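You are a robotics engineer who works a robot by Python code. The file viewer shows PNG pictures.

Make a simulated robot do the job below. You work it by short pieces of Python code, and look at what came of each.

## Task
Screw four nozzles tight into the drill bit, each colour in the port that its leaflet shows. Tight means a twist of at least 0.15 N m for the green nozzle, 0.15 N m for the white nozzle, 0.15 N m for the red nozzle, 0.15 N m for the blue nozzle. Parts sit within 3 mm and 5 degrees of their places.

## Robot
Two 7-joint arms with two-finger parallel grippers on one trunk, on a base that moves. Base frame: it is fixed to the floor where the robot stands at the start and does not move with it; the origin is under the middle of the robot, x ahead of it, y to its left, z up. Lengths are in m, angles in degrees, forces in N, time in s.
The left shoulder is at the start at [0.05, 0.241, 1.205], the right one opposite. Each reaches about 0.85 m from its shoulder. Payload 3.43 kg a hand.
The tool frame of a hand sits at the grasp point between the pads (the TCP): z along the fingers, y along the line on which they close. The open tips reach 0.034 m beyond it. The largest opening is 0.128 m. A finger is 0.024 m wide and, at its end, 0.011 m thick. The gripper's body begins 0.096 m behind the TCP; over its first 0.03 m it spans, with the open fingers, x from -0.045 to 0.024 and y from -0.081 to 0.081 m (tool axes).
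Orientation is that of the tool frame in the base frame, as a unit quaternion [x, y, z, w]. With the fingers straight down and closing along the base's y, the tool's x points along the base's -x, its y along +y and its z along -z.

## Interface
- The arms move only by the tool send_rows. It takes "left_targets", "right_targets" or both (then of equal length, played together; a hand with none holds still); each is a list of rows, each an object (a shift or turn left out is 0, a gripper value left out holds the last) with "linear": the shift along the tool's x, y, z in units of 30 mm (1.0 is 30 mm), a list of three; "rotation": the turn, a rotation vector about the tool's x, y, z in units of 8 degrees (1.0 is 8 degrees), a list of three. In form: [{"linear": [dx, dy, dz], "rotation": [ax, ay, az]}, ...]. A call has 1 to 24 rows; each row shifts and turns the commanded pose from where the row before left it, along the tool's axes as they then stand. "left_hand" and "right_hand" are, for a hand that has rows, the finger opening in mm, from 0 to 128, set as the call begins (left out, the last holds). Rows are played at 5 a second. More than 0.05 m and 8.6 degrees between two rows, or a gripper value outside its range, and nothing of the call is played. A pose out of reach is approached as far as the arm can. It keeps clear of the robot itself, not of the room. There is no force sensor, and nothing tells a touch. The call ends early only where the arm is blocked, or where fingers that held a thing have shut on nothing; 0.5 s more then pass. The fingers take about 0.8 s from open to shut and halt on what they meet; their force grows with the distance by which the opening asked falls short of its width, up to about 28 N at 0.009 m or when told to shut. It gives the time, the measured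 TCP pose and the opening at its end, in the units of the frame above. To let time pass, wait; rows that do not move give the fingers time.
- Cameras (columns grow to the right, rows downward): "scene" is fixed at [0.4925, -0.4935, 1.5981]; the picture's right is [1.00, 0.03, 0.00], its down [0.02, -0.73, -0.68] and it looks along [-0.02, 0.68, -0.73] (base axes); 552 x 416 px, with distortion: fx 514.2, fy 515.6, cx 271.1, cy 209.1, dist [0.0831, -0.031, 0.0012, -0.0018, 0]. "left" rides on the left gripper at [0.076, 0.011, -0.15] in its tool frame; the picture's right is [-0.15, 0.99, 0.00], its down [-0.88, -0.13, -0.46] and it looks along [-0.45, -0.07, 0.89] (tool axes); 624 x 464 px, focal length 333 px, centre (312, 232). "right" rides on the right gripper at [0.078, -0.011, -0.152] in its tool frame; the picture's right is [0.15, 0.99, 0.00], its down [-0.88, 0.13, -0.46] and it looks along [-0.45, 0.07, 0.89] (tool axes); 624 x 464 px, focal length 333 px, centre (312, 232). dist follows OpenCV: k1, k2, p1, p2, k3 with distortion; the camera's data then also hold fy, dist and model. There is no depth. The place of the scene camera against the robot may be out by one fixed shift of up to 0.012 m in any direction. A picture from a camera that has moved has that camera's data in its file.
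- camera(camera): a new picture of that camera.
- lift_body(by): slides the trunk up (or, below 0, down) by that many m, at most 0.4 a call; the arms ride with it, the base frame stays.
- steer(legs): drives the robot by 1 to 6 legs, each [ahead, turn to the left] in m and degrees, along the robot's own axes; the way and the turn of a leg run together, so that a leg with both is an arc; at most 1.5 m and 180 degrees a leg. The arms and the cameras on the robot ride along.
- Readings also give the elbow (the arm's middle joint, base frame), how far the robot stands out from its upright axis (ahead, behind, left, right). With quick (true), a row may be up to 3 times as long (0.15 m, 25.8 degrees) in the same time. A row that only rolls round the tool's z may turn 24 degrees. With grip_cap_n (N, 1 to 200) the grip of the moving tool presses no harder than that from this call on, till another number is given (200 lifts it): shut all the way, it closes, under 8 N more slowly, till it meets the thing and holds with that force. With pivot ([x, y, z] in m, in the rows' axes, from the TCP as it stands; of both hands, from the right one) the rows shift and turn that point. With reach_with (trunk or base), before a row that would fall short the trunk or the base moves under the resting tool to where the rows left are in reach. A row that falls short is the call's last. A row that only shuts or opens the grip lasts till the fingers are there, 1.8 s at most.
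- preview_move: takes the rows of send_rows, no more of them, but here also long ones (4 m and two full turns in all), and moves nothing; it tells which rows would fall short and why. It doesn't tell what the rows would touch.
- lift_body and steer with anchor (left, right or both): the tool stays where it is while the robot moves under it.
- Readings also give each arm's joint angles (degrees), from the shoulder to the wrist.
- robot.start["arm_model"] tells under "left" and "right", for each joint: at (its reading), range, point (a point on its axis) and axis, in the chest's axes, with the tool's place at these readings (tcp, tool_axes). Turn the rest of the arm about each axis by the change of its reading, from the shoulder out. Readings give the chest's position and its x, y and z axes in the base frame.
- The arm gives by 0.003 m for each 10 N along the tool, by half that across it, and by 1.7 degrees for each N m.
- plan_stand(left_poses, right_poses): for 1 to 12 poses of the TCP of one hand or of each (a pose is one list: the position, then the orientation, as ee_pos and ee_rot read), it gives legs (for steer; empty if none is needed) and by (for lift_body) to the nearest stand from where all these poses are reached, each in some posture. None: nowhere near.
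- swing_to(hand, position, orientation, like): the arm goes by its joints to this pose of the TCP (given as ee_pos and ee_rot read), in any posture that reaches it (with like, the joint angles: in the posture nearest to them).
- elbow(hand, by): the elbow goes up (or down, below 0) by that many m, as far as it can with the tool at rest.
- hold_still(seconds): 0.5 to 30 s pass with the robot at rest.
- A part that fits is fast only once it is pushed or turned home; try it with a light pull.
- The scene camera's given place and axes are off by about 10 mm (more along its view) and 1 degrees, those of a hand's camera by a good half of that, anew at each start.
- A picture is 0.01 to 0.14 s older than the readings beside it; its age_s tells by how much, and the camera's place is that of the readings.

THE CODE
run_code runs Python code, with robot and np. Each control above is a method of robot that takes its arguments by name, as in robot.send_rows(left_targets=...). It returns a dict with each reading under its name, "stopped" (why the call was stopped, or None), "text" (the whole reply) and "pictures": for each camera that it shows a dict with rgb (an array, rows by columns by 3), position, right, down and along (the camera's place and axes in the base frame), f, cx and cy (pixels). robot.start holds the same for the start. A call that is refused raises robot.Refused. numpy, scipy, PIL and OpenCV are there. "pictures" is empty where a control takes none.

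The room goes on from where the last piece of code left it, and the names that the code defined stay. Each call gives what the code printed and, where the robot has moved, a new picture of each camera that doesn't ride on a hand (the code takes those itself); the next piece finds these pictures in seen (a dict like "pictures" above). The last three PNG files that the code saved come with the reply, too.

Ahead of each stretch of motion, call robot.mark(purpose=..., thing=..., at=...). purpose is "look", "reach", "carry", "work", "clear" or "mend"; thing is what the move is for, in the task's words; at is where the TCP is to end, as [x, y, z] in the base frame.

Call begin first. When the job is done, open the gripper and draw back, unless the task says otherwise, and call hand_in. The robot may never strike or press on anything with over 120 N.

Request:
begin()

```text
The code runs in /workdir/runs/start0.
clock: 0.0
left_ee_pos: [0.4533, 0.3694, 1.1862]
left_ee_rot: [-0.001, 1.0, 0.0, 0.0]
left_grip_width: 0.128
left_joint angles: [-28.4, 132.7, 37.6, 85.5, 126.5, -93.7, 20.9]
left_elbow: [0.17, 0.4599, 1.3885]
right_ee_pos: [0.3045, -0.0309, 1.2225]
right_ee_rot: [0.0, 1.0, 0.0, 0.001]
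right_grip_width: 0.128
right_joint angles: [110.9, 13.7, -62.5, 101.8, -60.7, 115.0, -80.1]
right_elbow: [0.333, -0.2952, 1.3242]
trunk travel left (down, up): [-0.377, 0.024]
robot x, y, heading: [-0.001, 0.0001, 0.2]
stands out: [0.498, 0.28, 0.532, 0.359]
chest position: [0.0005, 0.0006, 1.205]
chest axes: [[1.0, 0.0, 0.0], [0.0, 1.0, 0.0], [0.0, 0.0, 1.0]]
at 0 s; pictures: scene
```

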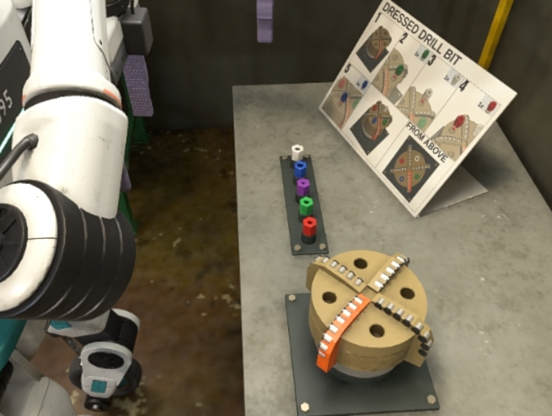

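```python
from PIL import Image
import cv2, json
print(robot.start.keys())
print(robot.start['text'])
print(robot.start['arm_model'])
def save(p,name,scale=1,crop=None):
    im=Image.fromarray(p['rgb'] if isinstance(p,dict) else p)
    if crop: im=im.crop(crop)
    if scale!=1: im=im.resize((int(im.width*scale),int(im.height*scale)),Image.LANCZOS)
    im.save(name)
pics={}
for c in ['scene','left','right']:
    r=robot.camera(camera=c)
    p=r['pictures'][c]
    pics[c]=p
    print({k:v for k,v in p.items() if k!='rgb'})
    save(p,c+'0.png',2)
```

```text
dict_keys(['stopped', 'text', 'clock', 'left_ee_pos', 'left_ee_rot', 'left_grip_width', 'left_joint angles', 'left_elbow', 'right_ee_pos', 'right_ee_rot', 'right_grip_width', 'right_joint angles', 'right_elbow', 'trunk travel left (down, up)', 'robot x, y, heading', 'stands out', 'chest position', 'chest axes', 'pictures', 'arm_model'])
clock: 0.0
left_ee_pos: [0.4533, 0.3694, 1.1862]
left_ee_rot: [-0.001, 1.0, 0.0, 0.0]
left_grip_width: 0.128
left_joint angles: [-28.4, 132.7, 37.6, 85.5, 126.5, -93.7, 20.9]
left_elbow: [0.17, 0.4599, 1.3885]
right_ee_pos: [0.3045, -0.0309, 1.2225]
right_ee_rot: [0.0, 1.0, 0.0, 0.001]
right_grip_width: 0.128
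right_joint angles: [110.9, 13.7, -62.5, 101.8, -60.7, 115.0, -80.1]
right_elbow: [0.333, -0.2952, 1.3242]
trunk travel left (down, up): [-0.377, 0.024]
robot x, y, heading: [-0.001, 0.0001, 0.2]
stands out: [0.498, 0.28, 0.532, 0.359]
chest position: [0.0005, 0.0006, 1.205]
chest axes: [[1.0, 0.0, 0.0], [0.0, 1.0, 0.0], [0.0, 0.0, 1.0]]
{'left': {'at': [-28.38, 132.74, 37.62, 85.51, 126.52, -93.7, 20.87], 'range': [[-66.0, 170.0], [-23.0, 147.0], [-147.0, 147.0], [2.0, 144.0], [-164.0, 164.0], [-115.0, 115.0], [-172.0, 172.0]], 'point': [[0.05, 0.1768, 0.0], [0.05, 0.2412, 0.0], [0.08, 0.3095, 0.0555], [0.1682, 0.4606, 0.1855], [0.2627, 0.4417, 0.2035], [0.4529, 0.3692, 0.2167], [0.4529, 0.3692, 0.1617]], 'axis': [[0.0, -1.0, 0.0], [0.8798, 0.0, -0.4753], [-0.3226, -0.7345, -0.5971], [0.2605, 0.5376, -0.802], [-0.9324, 0.3555, -0.0646], [-0.3562, -0.9344, 0.0], [0.0, 0.0, 1.0]], 'slides': [False, False, False, False, False, False, False], 'tcp': [0.4529, 0.3692, -0.0193], 'tool_axes': [[-1.0, 0.0, 0.0], [0.0, 1.0, 0.0], [0.0, 0.0, -1.0]]}, 'right': {'at': [110.95, 13.68, -62.55, 101.85, -60.7, 114.99, -80.12], 'range': [[-66.0, 170.0], [-23.0, 147.0], [-147.0, 147.0], [2.0, 144.0], [-164.0, 164.0], [-115.0, 115.0], [-172.0, 172.0]], 'point': [[0.05, -0.1767, 0.0], [0.05, -0.2411, 0.0], [0.1344, -0.2631, 0.0323], [0.3319, -0.2972, 0.1178], [0.3349, -0.2126, 0.1673], [0.3031, -0.0306, 0.2537], [0.3031, -0.0305, 0.1987]], 'axis': [[0.0, -1.0, 0.0], [0.3575, 0.0, -0.9339], [0.9074, -0.2365, 0.3474], [-0.4191, -0.4479, 0.7898], [-0.1558, 0.8924, 0.4235], [-0.9851, -0.1717, -0.0005], [0.0003, 0.0012, -1.0]], 'slides': [False, False, False, False, False, False, False], 'tcp': [0.3031, -0.0303, 0.0177], 'tool_axes': [[-1.0, -0.0001, -0.0003], [-0.0001, 1.0, 0.0012], [0.0003, 0.0012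, -1.0]]}}
{'position': array([ 0.4925, -0.4935,  1.5981]), 'right': array([0.9996, 0.0285, 0.    ]), 'down': array([ 0.0208, -0.7294, -0.6838]), 'along': array([-0.0195,  0.6835, -0.7297]), 'f': 514.2, 'cx': 271.1, 'cy': 209.1, 'fy': 515.6, 'dist': array([ 0.0831, -0.031 ,  0.0012, -0.0018,  0.    ]), 'model': 'radial', 'age_s': 0.093}
{'position': array([0.3774, 0.3797, 1.3355]), 'right': array([1.477e-01, 9.890e-01, 9.000e-04]), 'down': array([ 0.8799, -0.1318,  0.4565]), 'along': array([ 0.4516, -0.0666, -0.8897]), 'f': 332.6, 'cx': 312.0, 'cy': 232.0, 'age_s': 0.043}
{'position': array([ 0.2262, -0.0426,  1.3748]), 'right': array([-1.451e-01,  9.894e-01,  5.000e-04]), 'down': array([0.8795, 0.1287, 0.4582]), 'along': array([ 0.4532,  0.067 , -0.8888]), 'f': 332.6, 'cx': 312.0, 'cy': 232.0, 'age_s': 0.019}
at 0 s; pictures: scene0.png, left0.png, right0.png
```

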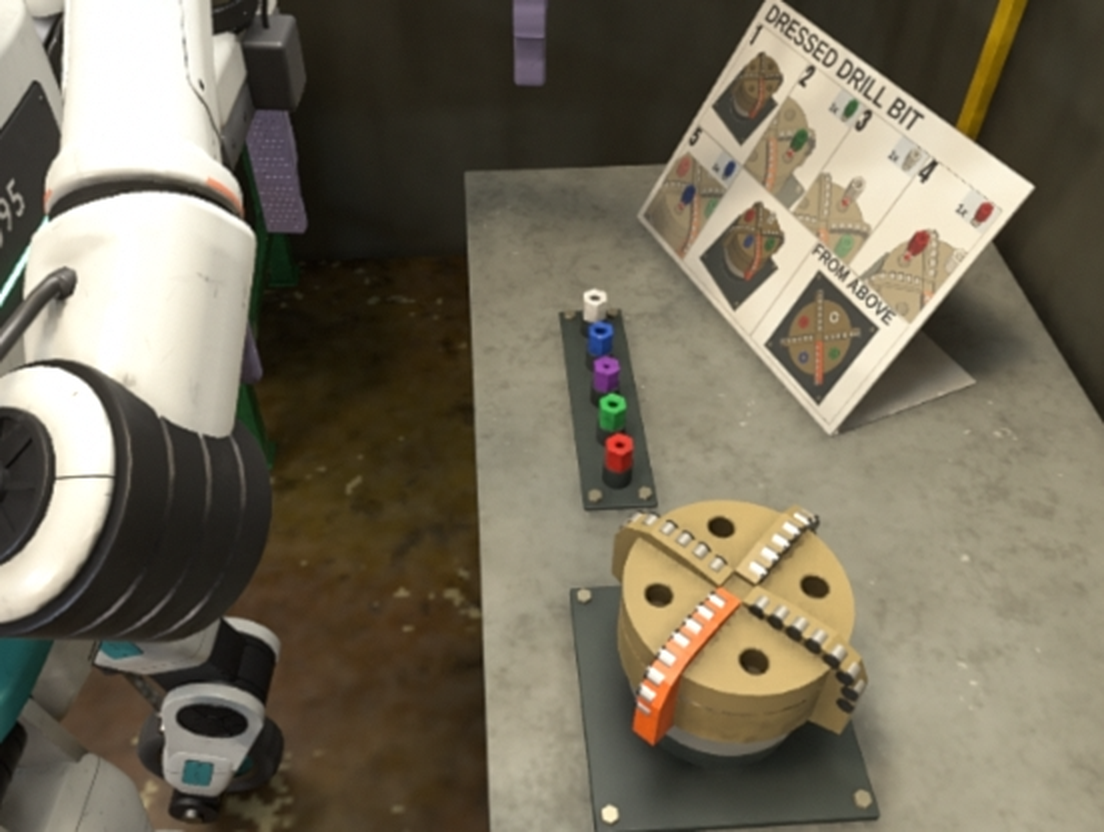

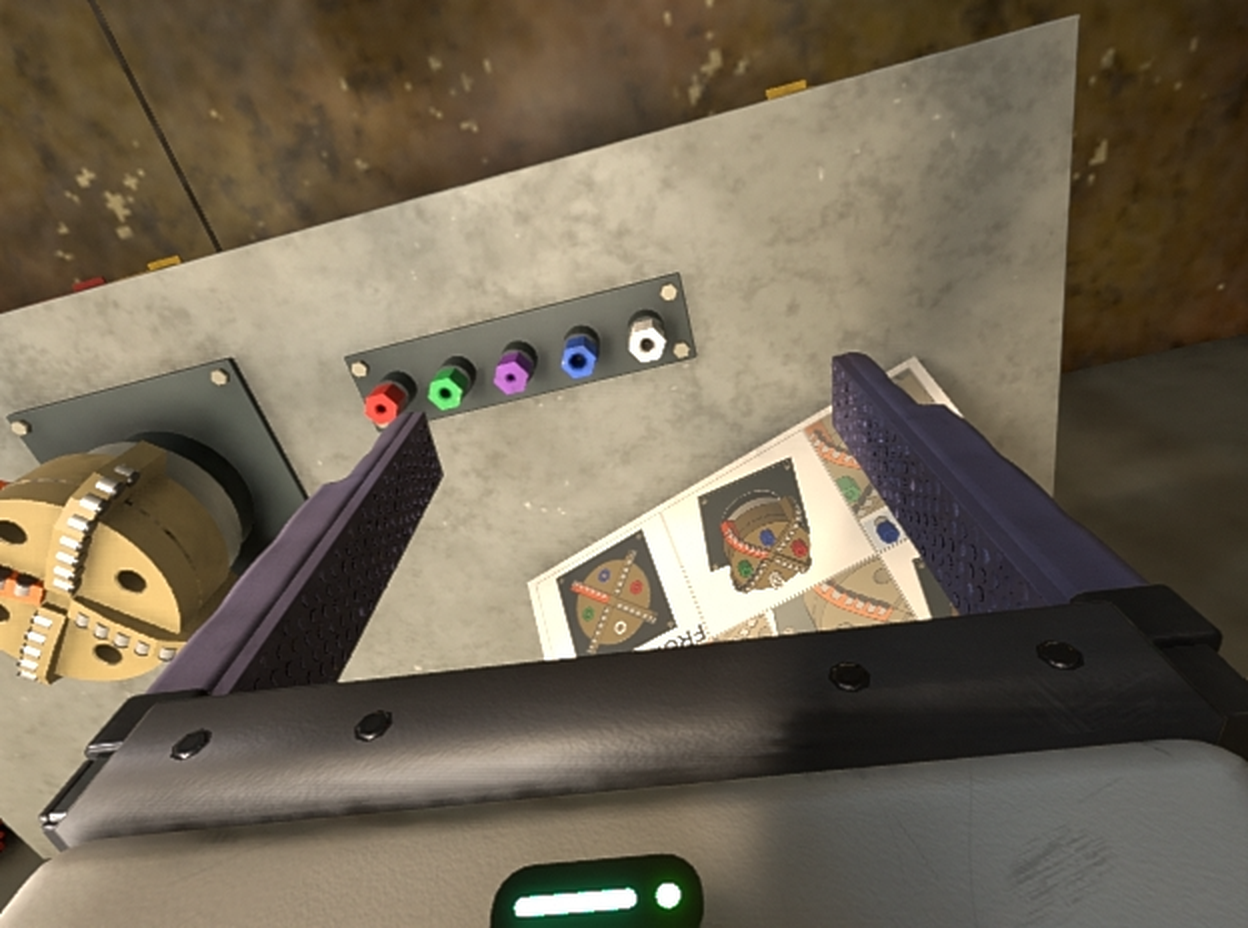

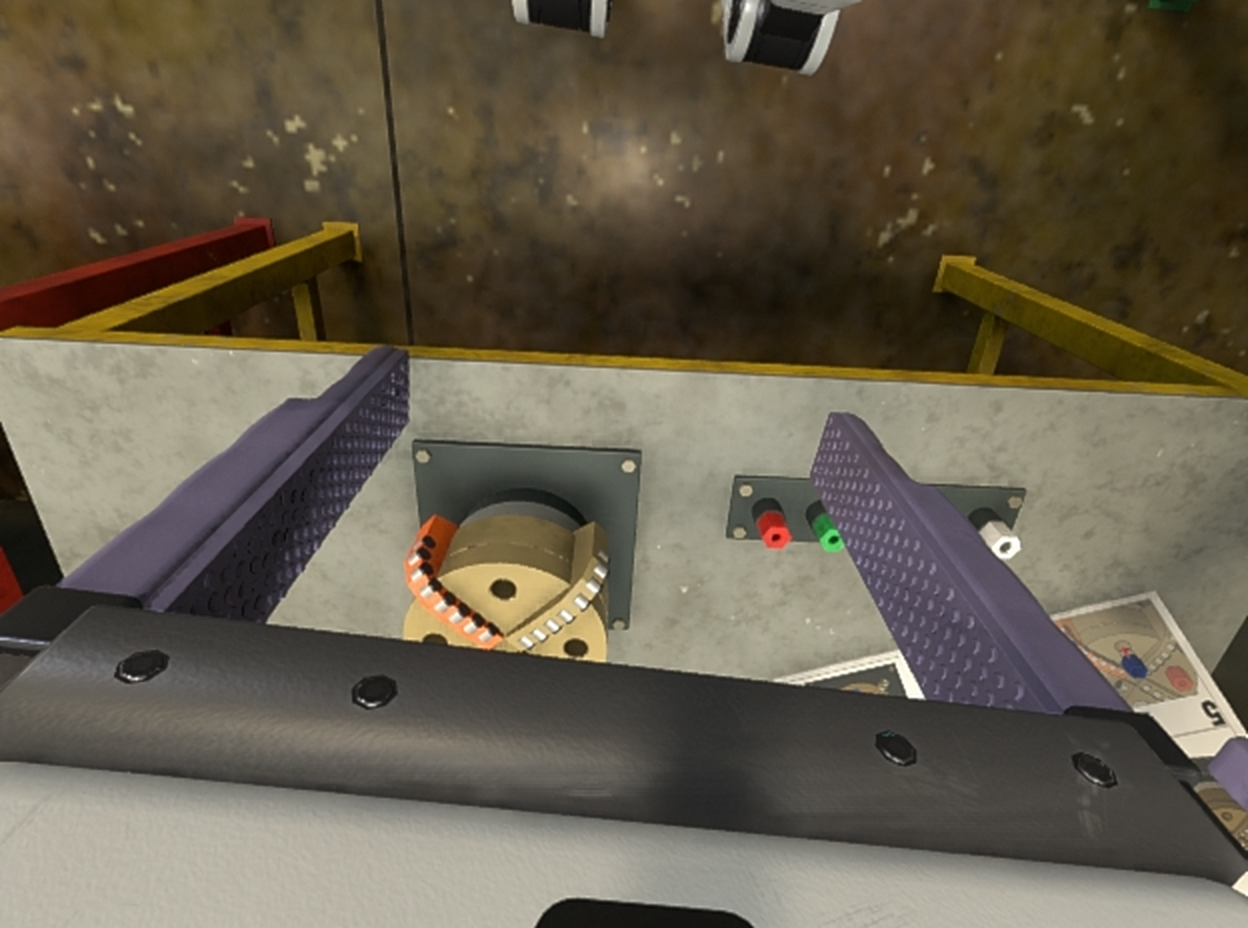

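```python
def avgpic(c,n=6):
    ps=[robot.camera(camera=c)['pictures'][c] for i in range(n)]
    p=dict(ps[-1]); p['rgb']=np.mean([q['rgb'].astype(float) for q in ps],0).round().astype(np.uint8)
    return p
S0=avgpic('scene');L0=avgpic('left');R0=avgpic('right')
src=np.float32([[771/2,-8/2],[1034/2,186/2],[832/2,434/2],[638/2,217/2]])
dst=np.float32([[0,0],[1200,0],[1200,900],[0,900]])
H=cv2.getPerspectiveTransform(src,dst)
save(cv2.warpPerspective(S0['rgb'],H,(1200,900),flags=cv2.INTER_CUBIC),'a.png')
save(L0,'b.png',5,(250,190,480,340))
save(S0,'c.png',5,(260,130,460,416))
print(robot.camera(camera='scene')['clock'])
```

```text
Traceback (most recent call last):
  File "code2", line 13, in <module>
    print(robot.camera(camera='scene')['clock'])
          ~~~~~~~~~~~~~~~~~~~~~~~~~~~~^^^^^^^^^
KeyError: 'clock'
at 0 s; pictures: a.png, b.png, c.png
```

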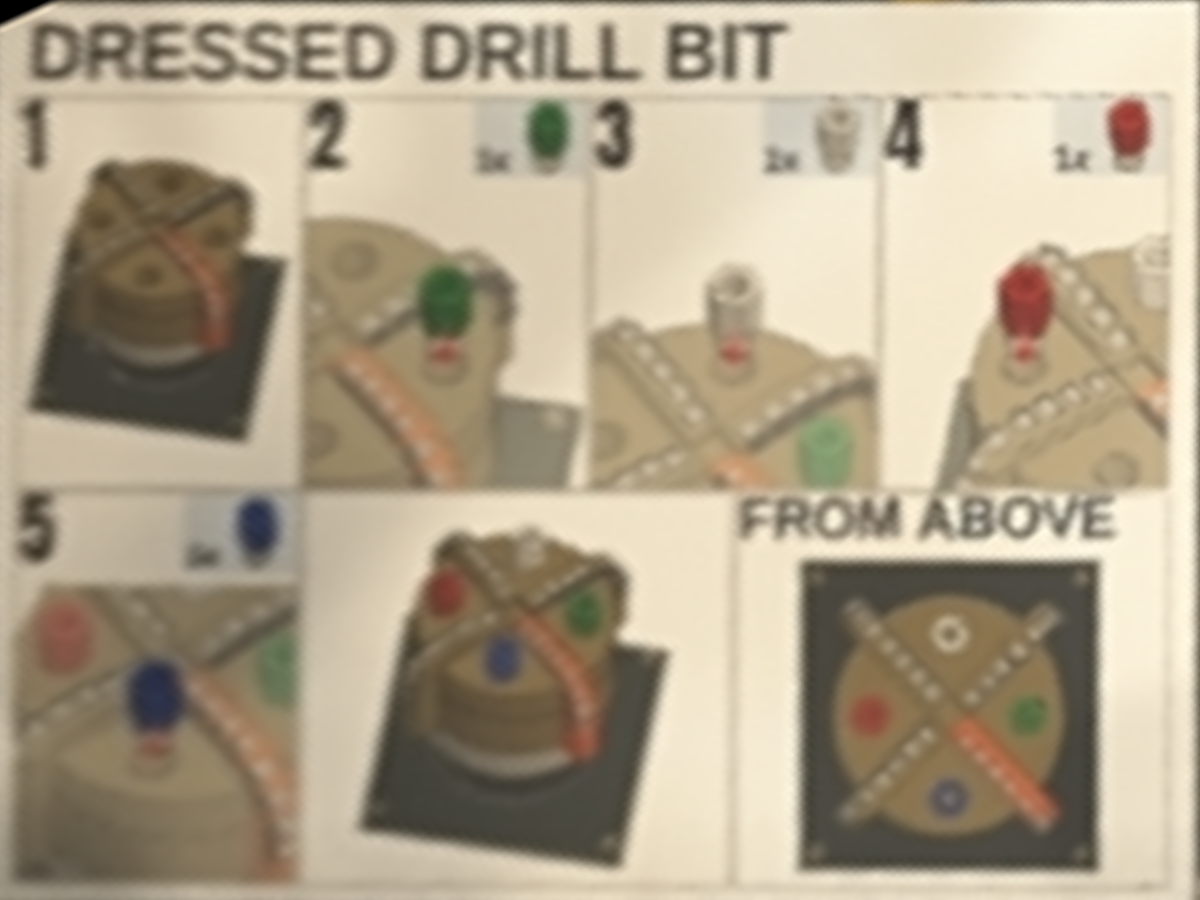

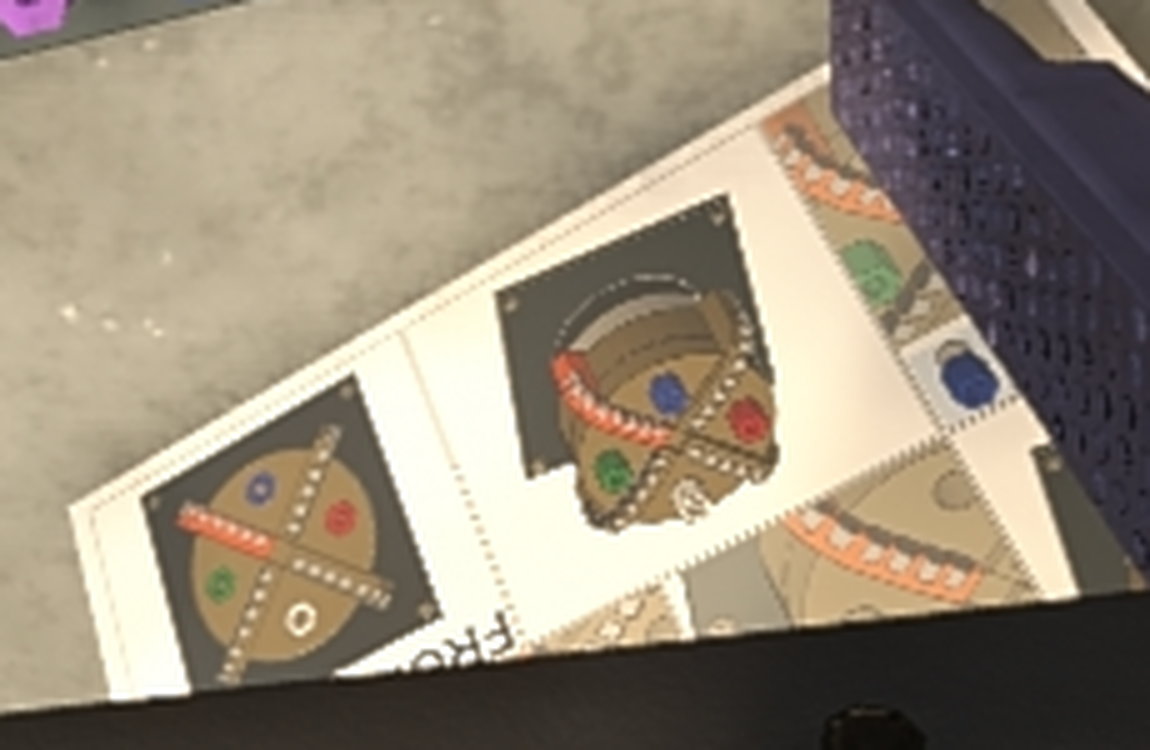

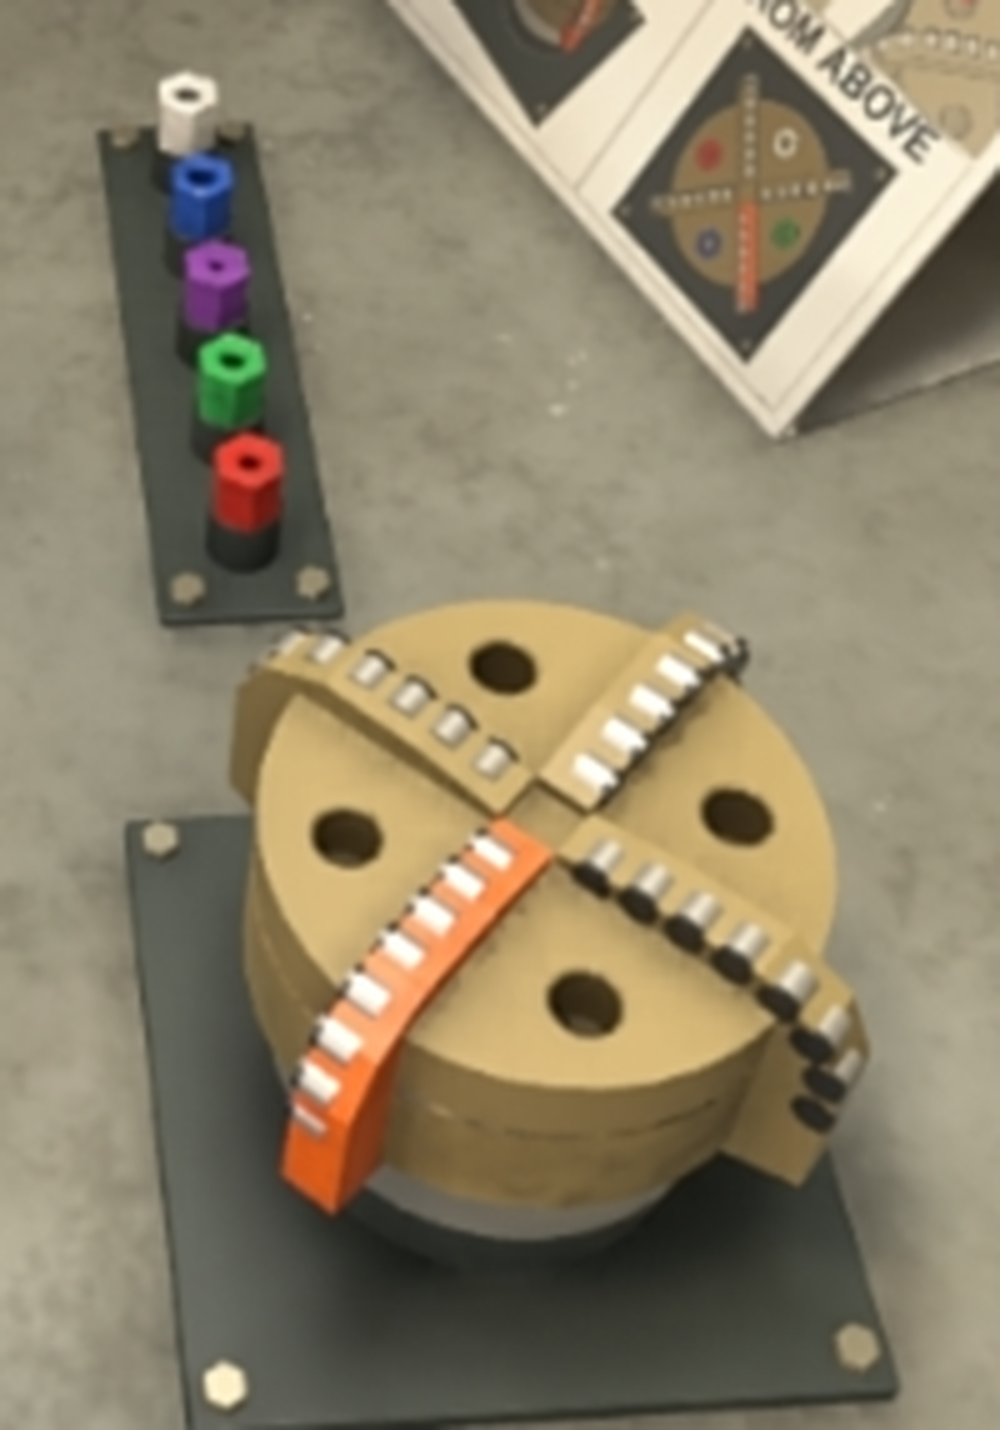

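```python
save(L0,'a.png',7,(165,125,360,225))
save(L0,'b.png',7,(0,170,160,350))
save(R0,'c.png',4,(195,205,525,345))
print(np.abs(S0['rgb'].astype(int)-pics['scene']['rgb']).mean())
```

```text
0.6283169012448904
at 0 s; pictures: a.png, b.png, c.png
```

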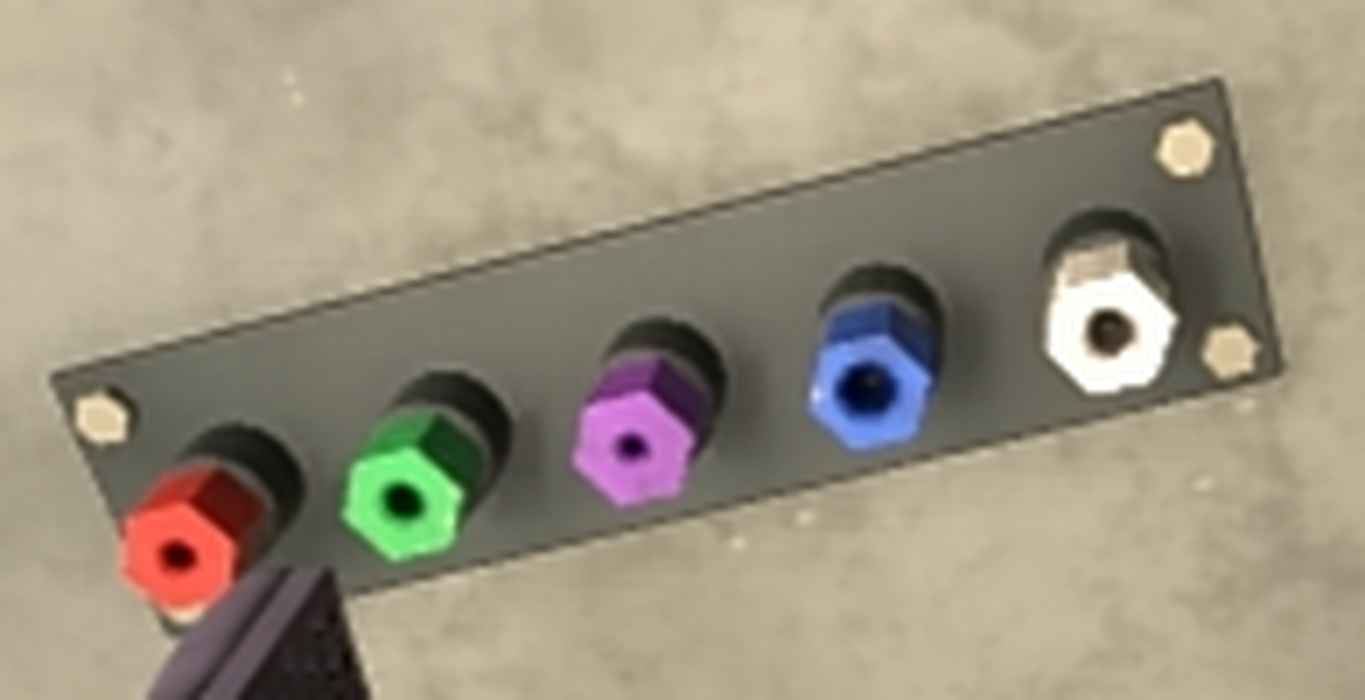

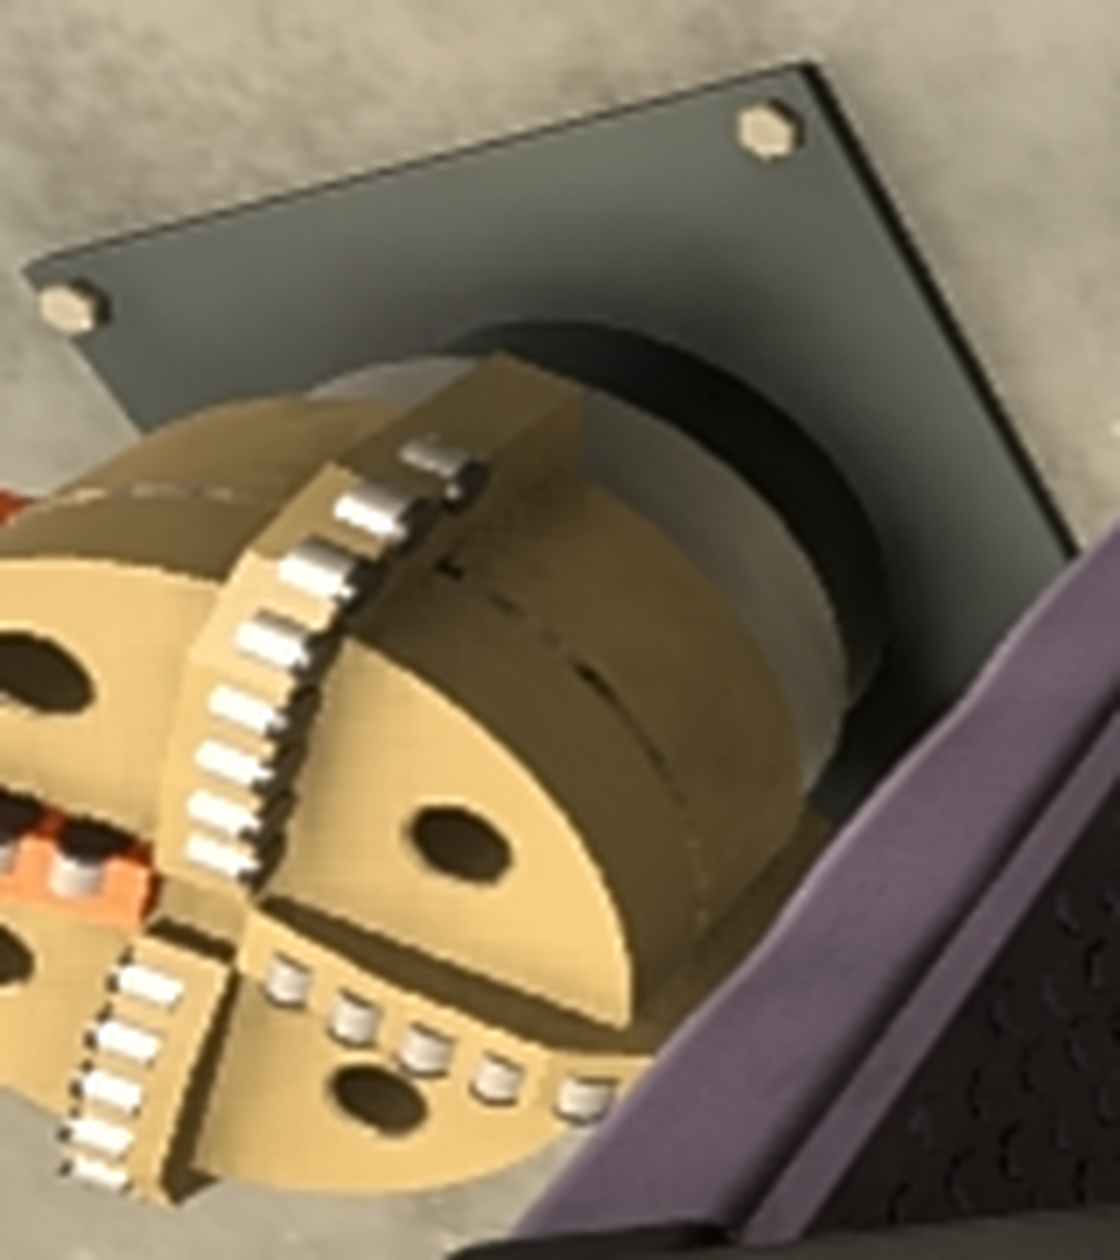

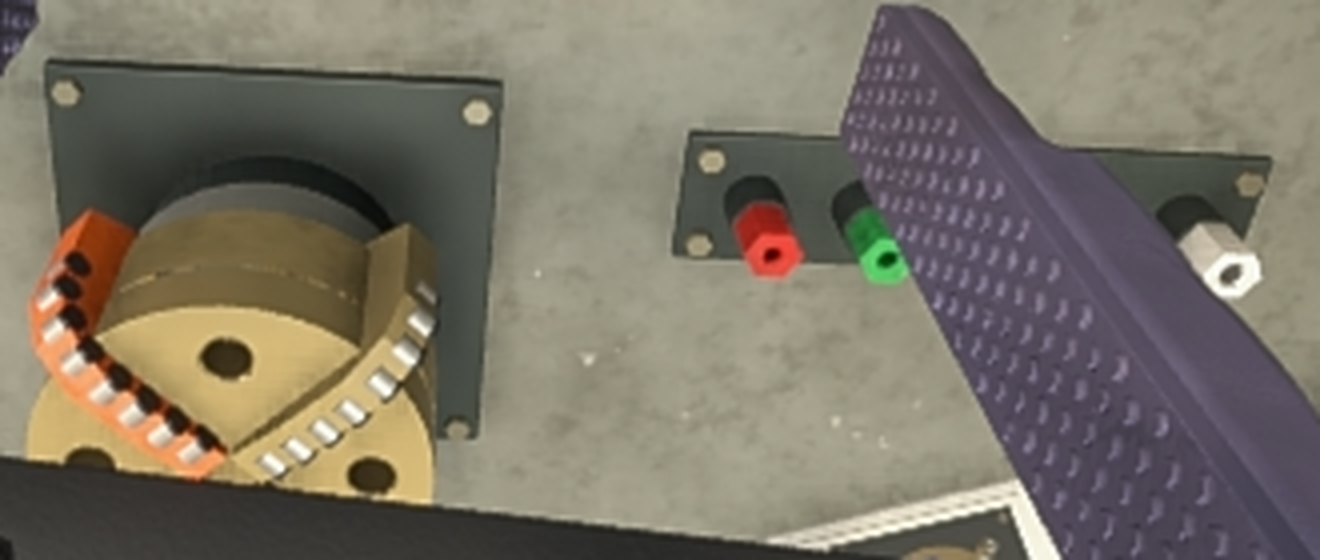

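```python
from scipy.spatial.transform import Rotation as Rot
from scipy.optimize import least_squares
np.set_printoptions(precision=4,suppress=True,linewidth=160)
def camR(p):
    M=np.array([p['right'],p['down'],p['along']]).T
    u,s,vt=np.linalg.svd(M); return u@vt
def campose(p,d=None):
    R=camR(p); t=np.array(p['position'],float)
    if d is not None:
        t=t+R@d[:3]; R=R@Rot.from_rotvec(d[3:6]).as_matrix()
    return R,t
def proj(p,X,d=None):
    R,t=campose(p,d)
    X=np.atleast_2d(X); c=(X-t)@R
    x=c[:,0]/c[:,2]; y=c[:,1]/c[:,2]
    if 'dist' in p:
        k1,k2,p1,p2,k3=p['dist']; r2=x*x+y*y; f=1+k1*r2+k2*r2**2+k3*r2**3
        x,y=x*f+2*p1*x*y+p2*(r2+2*x*x), y*f+p1*(r2+2*y*y)+2*p2*x*y
    return np.stack([p['f']*x+p['cx'],p.get('fy',p['f'])*y+p['cy']],1)
def ray(p,uv,d=None):
    R,t=campose(p,d)
    uv=np.atleast_2d(np.array(uv,float))
    if 'dist' in p:
        K=np.array([[p['f'],0,p['cx']],[0,p['fy'],p['cy']],[0,0,1]])
        xy=cv2.undistortPoints(uv[:,None,:],K,np.array(p['dist']))[:,0]
    else: xy=(uv-[p['cx'],p['cy']])/p['f']
    v=np.c_[xy,np.ones(len(xy))]@R.T
    return t,v
def onz(p,uv,z,d=None):
    t,v=ray(p,uv,d); return t+v*((z-t[2])/v[:,2])[:,None]
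OBS=[]
def add(cam,p,org,sc,dd):
    for k,v in dd.items(): OBS.append((cam,p,k,np.array(org)+np.array(v)/sc))
add('left',L0,(165,125),7,dict(nr=(177,556),ng=(402,501),np=(631,446),nb=(868,389),nw=(1109,332),A=(100,418),B=(1185,150),C=(1230,352)))
add('left',L0,(0,170),7,dict(Pmp=(765,131),Pmm=(66,310),pr=(460,843),pw=(378,1099),pb=(38,672)))
add('right',R0,(195,205),4,dict(Pmm=(64,94),Pmp=(477,112),Ppp=(458,430),A=(712,162),D=(699,246),B=(1250,185),nr=(773,254),ng=(886,260),nw=(1232,272),pb=(226,358),pr=(371,476)))
add('scene',S0,(260,130),5,dict(nw=(187,94),nb=(202,176),np=(217,265),ng=(232,360),nr=(249,461),A=(187,587),D=(313,580),B=(124,135),C=(233,129),Pmp=(160,838),Pmm=(225,1384),Ppm=(857,1346),pr=(503,667),pw=(737,816),pg=(585,1003),pb=(347,838)))
GROUPS=[['nr','ng','np','nb','nw'],['A','B','C','D'],['Pmp','Pmm','Ppm','Ppp'],['pr','pw','pg','pb']]
CAMS=['scene','left','right']
def ba(extra=None,verbose=True):
    names=sorted({o[2] for o in OBS})
    x0=np.zeros(18+3*len(names))
    for i,n in enumerate(names):
        o=[o for o in OBS if o[2]==n][0]; x0[18+3*i:21+3*i]=onz(o[1],o[3],0.9)[0]
    def unpack(x):
        return {c:x[6*i:6*i+6] for i,c in enumerate(CAMS)},{n:x[18+3*i:21+3*i] for i,n in enumerate(names)}
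    def res(x):
        D,P=unpack(x); r=[]
        for c,p,k,uv in OBS: r+=list((proj(p,P[k],D[c])[0]-uv)/0.35)
        for c in CAMS:
            s=1 if c=='scene' else 0.5
            r+=list(D[c][:3]/(0.008*s))+list(D[c][3:]/np.radians(0.8*s))
        for g in GROUPS:
            zs=np.array([P[k][2] for k in g if k in P]); r+=list((zs-zs.mean())/0.0002)
        if extra: r+=list(extra(D,P))
        return np.array(r)
    s=least_squares(res,x0,x_scale=0.01)
    D,P=unpack(s.x); cov=np.linalg.pinv(s.jac.T@s.jac); sd=np.sqrt(np.diag(cov)); SD,SP=unpack(sd)
    if verbose:
        print('cost',s.cost,'n',len(s.fun))
        for c in CAMS: print(c,D[c][:3]*1000,np.degrees(D[c][3:]),'+-',SD[c][:3]*1000,np.degrees(SD[c][3:]))
        for n in names: print(n,P[n],SP[n]*1000)
    return D,P
D,P=ba()
for c,p,k,uv in OBS:
    e=proj(p,P[k],D[c])[0]-uv
    if np.abs(e).max()>0.5: print(c,k,e)
```

```text
cost 8.701383126577444 n 115
scene [-5.5453 14.8296 -2.7991] [0.0054 0.3055 0.0167] +- [4.7543 4.5266 6.0545] [0.1796 0.2624 0.2989]
left [-1.109   1.3647 -5.0065] [-0.0295 -0.2802 -0.1999] +- [3.6993 3.1847 3.0356] [0.248  0.2396 0.2444]
right [3.7539 1.3533 4.1334] [ 0.1272  0.1722 -0.1268] +- [3.107  3.2112 2.9224] [0.2825 0.2279 0.2331]
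A [0.5263 0.1276 0.8064] [3.9119 3.2537 6.3744]
B [0.5004 0.3934 0.8064] [3.9784 4.5085 6.386 ]
C [0.5497 0.3985 0.8064] [4.2468 4.5846 6.386 ]
D [0.5753 0.1325 0.8064] [4.2016 3.3433 6.3831]
Pmm [ 0.534  -0.1837  0.8102] [4.173  4.0635 6.3742]
Pmp [0.5149 0.0098 0.8101] [3.8876 3.2686 6.358 ]
Ppm [ 0.7271 -0.1653  0.8102] [5.4529 4.1824 6.3693]
Ppp [0.7078 0.0292 0.8102] [5.3728 3.6217 6.3693]
nb [0.5323 0.3174 0.8498] [3.9626 3.9109 5.9234]
ng [0.5431 0.2085 0.8498] [3.9241 3.3938 5.9182]
np [0.5377 0.2629 0.8498] [3.9415 3.6209 5.9213]
nr [0.5482 0.1547 0.8498] [3.9314 3.2515 5.9167]
nw [0.5267 0.3715 0.8498] [3.9871 4.2642 5.9263]
pb [ 0.5643 -0.083   0.9522] [3.9154 3.4492 5.076 ]
pg [ 0.6274 -0.1345  0.9522] [4.3488 3.774  5.0825]
pr [ 0.6159 -0.0197  0.9523] [4.1577 3.3028 5.0753]
pw [ 0.6791 -0.0716  0.9522] [4.6004 3.5968 5.0874]
at 0 s; pictures: none, as the robot has not moved
```

```python
print('table edge',onz(R0,[(0,169),(300,182),(620,198)],0.798,D['right']))
print('wheels',onz(R0,[(280,16),(390,34)],0.05,D['right']))
print('legs',onz(R0,[(135,115),(175,118),(475,135),(585,3)],0.0,D['right']))
print('scene wheel',onz(S0,[(98,405),(105,375)],0.05,D['scene']))
print('leaflet bottom',onz(S0,[(416,217),(319,108.5)],0.8,D['scene']), onz(L0,[(264,291),(458,178)],0.8,D['left']))
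a,b=onz(S0,[(416,217),(319,108.5)],0.8,D['scene']); e=(b-a)/np.linalg.norm(b-a)
for uv,q in [((517,93),a),((385.5,-4),b)]:
    t,v=ray(S0,uv,D['scene']); s=((q-t)@e)/(v[0]@e); print('leaflet top',t+s*v[0])
# hex corners of green in left picture
cs=np.array([(345,510),(366,457),(423,447),(463,490),(446,545),(386,560)])/7+(165,125)
Q=onz(L0,cs,P['ng'][2],D['left'])-P['ng']; print(np.hypot(Q[:,0],Q[:,1]),np.degrees(np.arctan2(Q[:,1],Q[:,0]))%60)
cs=np.array([(573,456),(595,403),(653,391),(695,436),(679,490),(617,506)])/7+(165,125)
Q=onz(L0,cs,P['np'][2],D['left'])-P['np']; print(np.hypot(Q[:,0],Q[:,1]),np.degrees(np.arctan2(Q[:,1],Q[:,0]))%60)
def qyaw(y): return (Rot.from_euler('z',y,degrees=True)*Rot.from_quat([0,1,0,0]))
poses=[list(P[k]+[0,0,0.018])+list(qyaw(0).as_quat()) for k in ['ng','nw','nr','nb']]+[list(P[k]+[0,0,h])+list(qyaw(0).as_quat()) for k in ['pg','pw','pr','pb'] for h in (0.04,0.1)]
print(robot.plan_stand(left_poses=poses))
print(robot.plan_stand(right_poses=poses))
```

```text
table edge [[ 0.477  -0.5562  0.798 ]
 [ 0.4226 -0.0299  0.798 ]
 [ 0.3659  0.5584  0.798 ]]
wheels [[ 0.1101 -0.1617  0.05  ]
 [ 0.1059  0.2161  0.05  ]]
legs [[ 0.516  -0.6943  0.    ]
 [ 0.5042 -0.5397  0.    ]
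 [ 0.3917  0.6544  0.    ]
 [-0.0873  0.8643  0.    ]]
scene wheel [[-0.0376  0.1256  0.05  ]
 [-0.0409  0.218   0.05  ]]
leaflet bottom [[0.7722 0.2202 0.8   ]
 [0.5864 0.5907 0.8   ]] [[0.7686 0.2201 0.8   ]
 [0.5849 0.5934 0.8   ]]
leaflet top [0.9052 0.2868 1.0564]
leaflet top [0.7199 0.6576 1.0589]
[0.013  0.0126 0.0147 0.0146 0.0137 0.0149] [29.7523 22.4429 25.0693 33.3714 32.6993 31.4783]
[0.0134 0.0125 0.0142 0.0146 0.0142 0.0147] [31.0198 26.962  27.4562 31.6014 35.7124 34.4782]
{'stopped': None, 'text': 'legs: [[0.0, -26.6], [0.1677, 0.0], [0.0, 11.6]]\nby: 0.0', 'legs': [[0.0, -26.6], [0.1677, 0.0], [0.0, 11.6]], 'by': 0.0, 'pictures': {}}
{'stopped': None, 'text': 'legs: [[0.0, 45.0], [0.3182, 0.0], [0.0, -45.0]]\nby: 0.0', 'legs': [[0.0, 45.0], [0.3182, 0.0], [0.0, -45.0]], 'by': 0.0, 'pictures': {}}
at 0 s; pictures: scene
```

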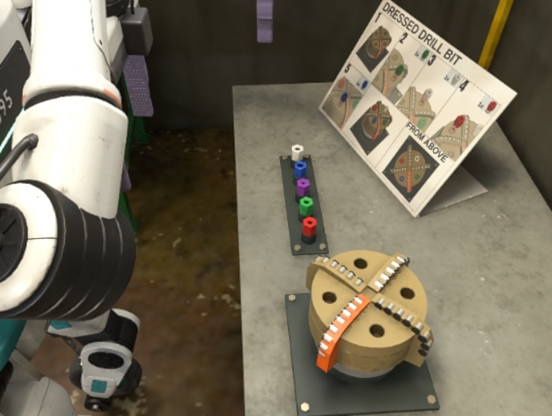

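```python
robot.mark(purpose='reach',thing='green nozzle',at=[0.66,0.09,1.186])
st=robot.steer(legs=[[0.09,-28]])
print(st['text'])
L1=avgpic('left',3); R1=avgpic('right',3)
print(robot.camera(camera='left')['text'])
save(L1,'a.png',2); save(R1,'b.png',2)
```

```text
clock: 2.1
left_ee_pos: [0.6614, 0.0923, 1.1854]
left_ee_rot: [0.242, 0.97, 0.0, 0.0]
left_grip_width: 0.128
left_joint angles: [-28.4, 132.7, 37.6, 85.5, 126.5, -93.7, 20.9]
left_elbow: [0.4509, 0.3096, 1.3924]
right_ee_pos: [0.3423, -0.1906, 1.2218]
right_ee_rot: [0.241, 0.971, 0.001, 0.001]
right_grip_width: 0.128
right_joint angles: [110.9, 13.7, -62.6, 101.8, -60.7, 115.0, -80.1]
right_elbow: [0.2418, -0.442, 1.322]
trunk travel left (down, up): [-0.377, 0.024]
robot x, y, heading: [0.0868, -0.0219, -27.7]
stands out: [0.498, 0.28, 0.532, 0.359]
chest position: [0.0869, -0.0225, 1.2043]
chest axes: [[0.8837, -0.468, -0.0003], [0.468, 0.8837, 0.0001], [0.0002, -0.0002, 1.0]]
taken
at 2 s; pictures: scene, a.png, b.png
```

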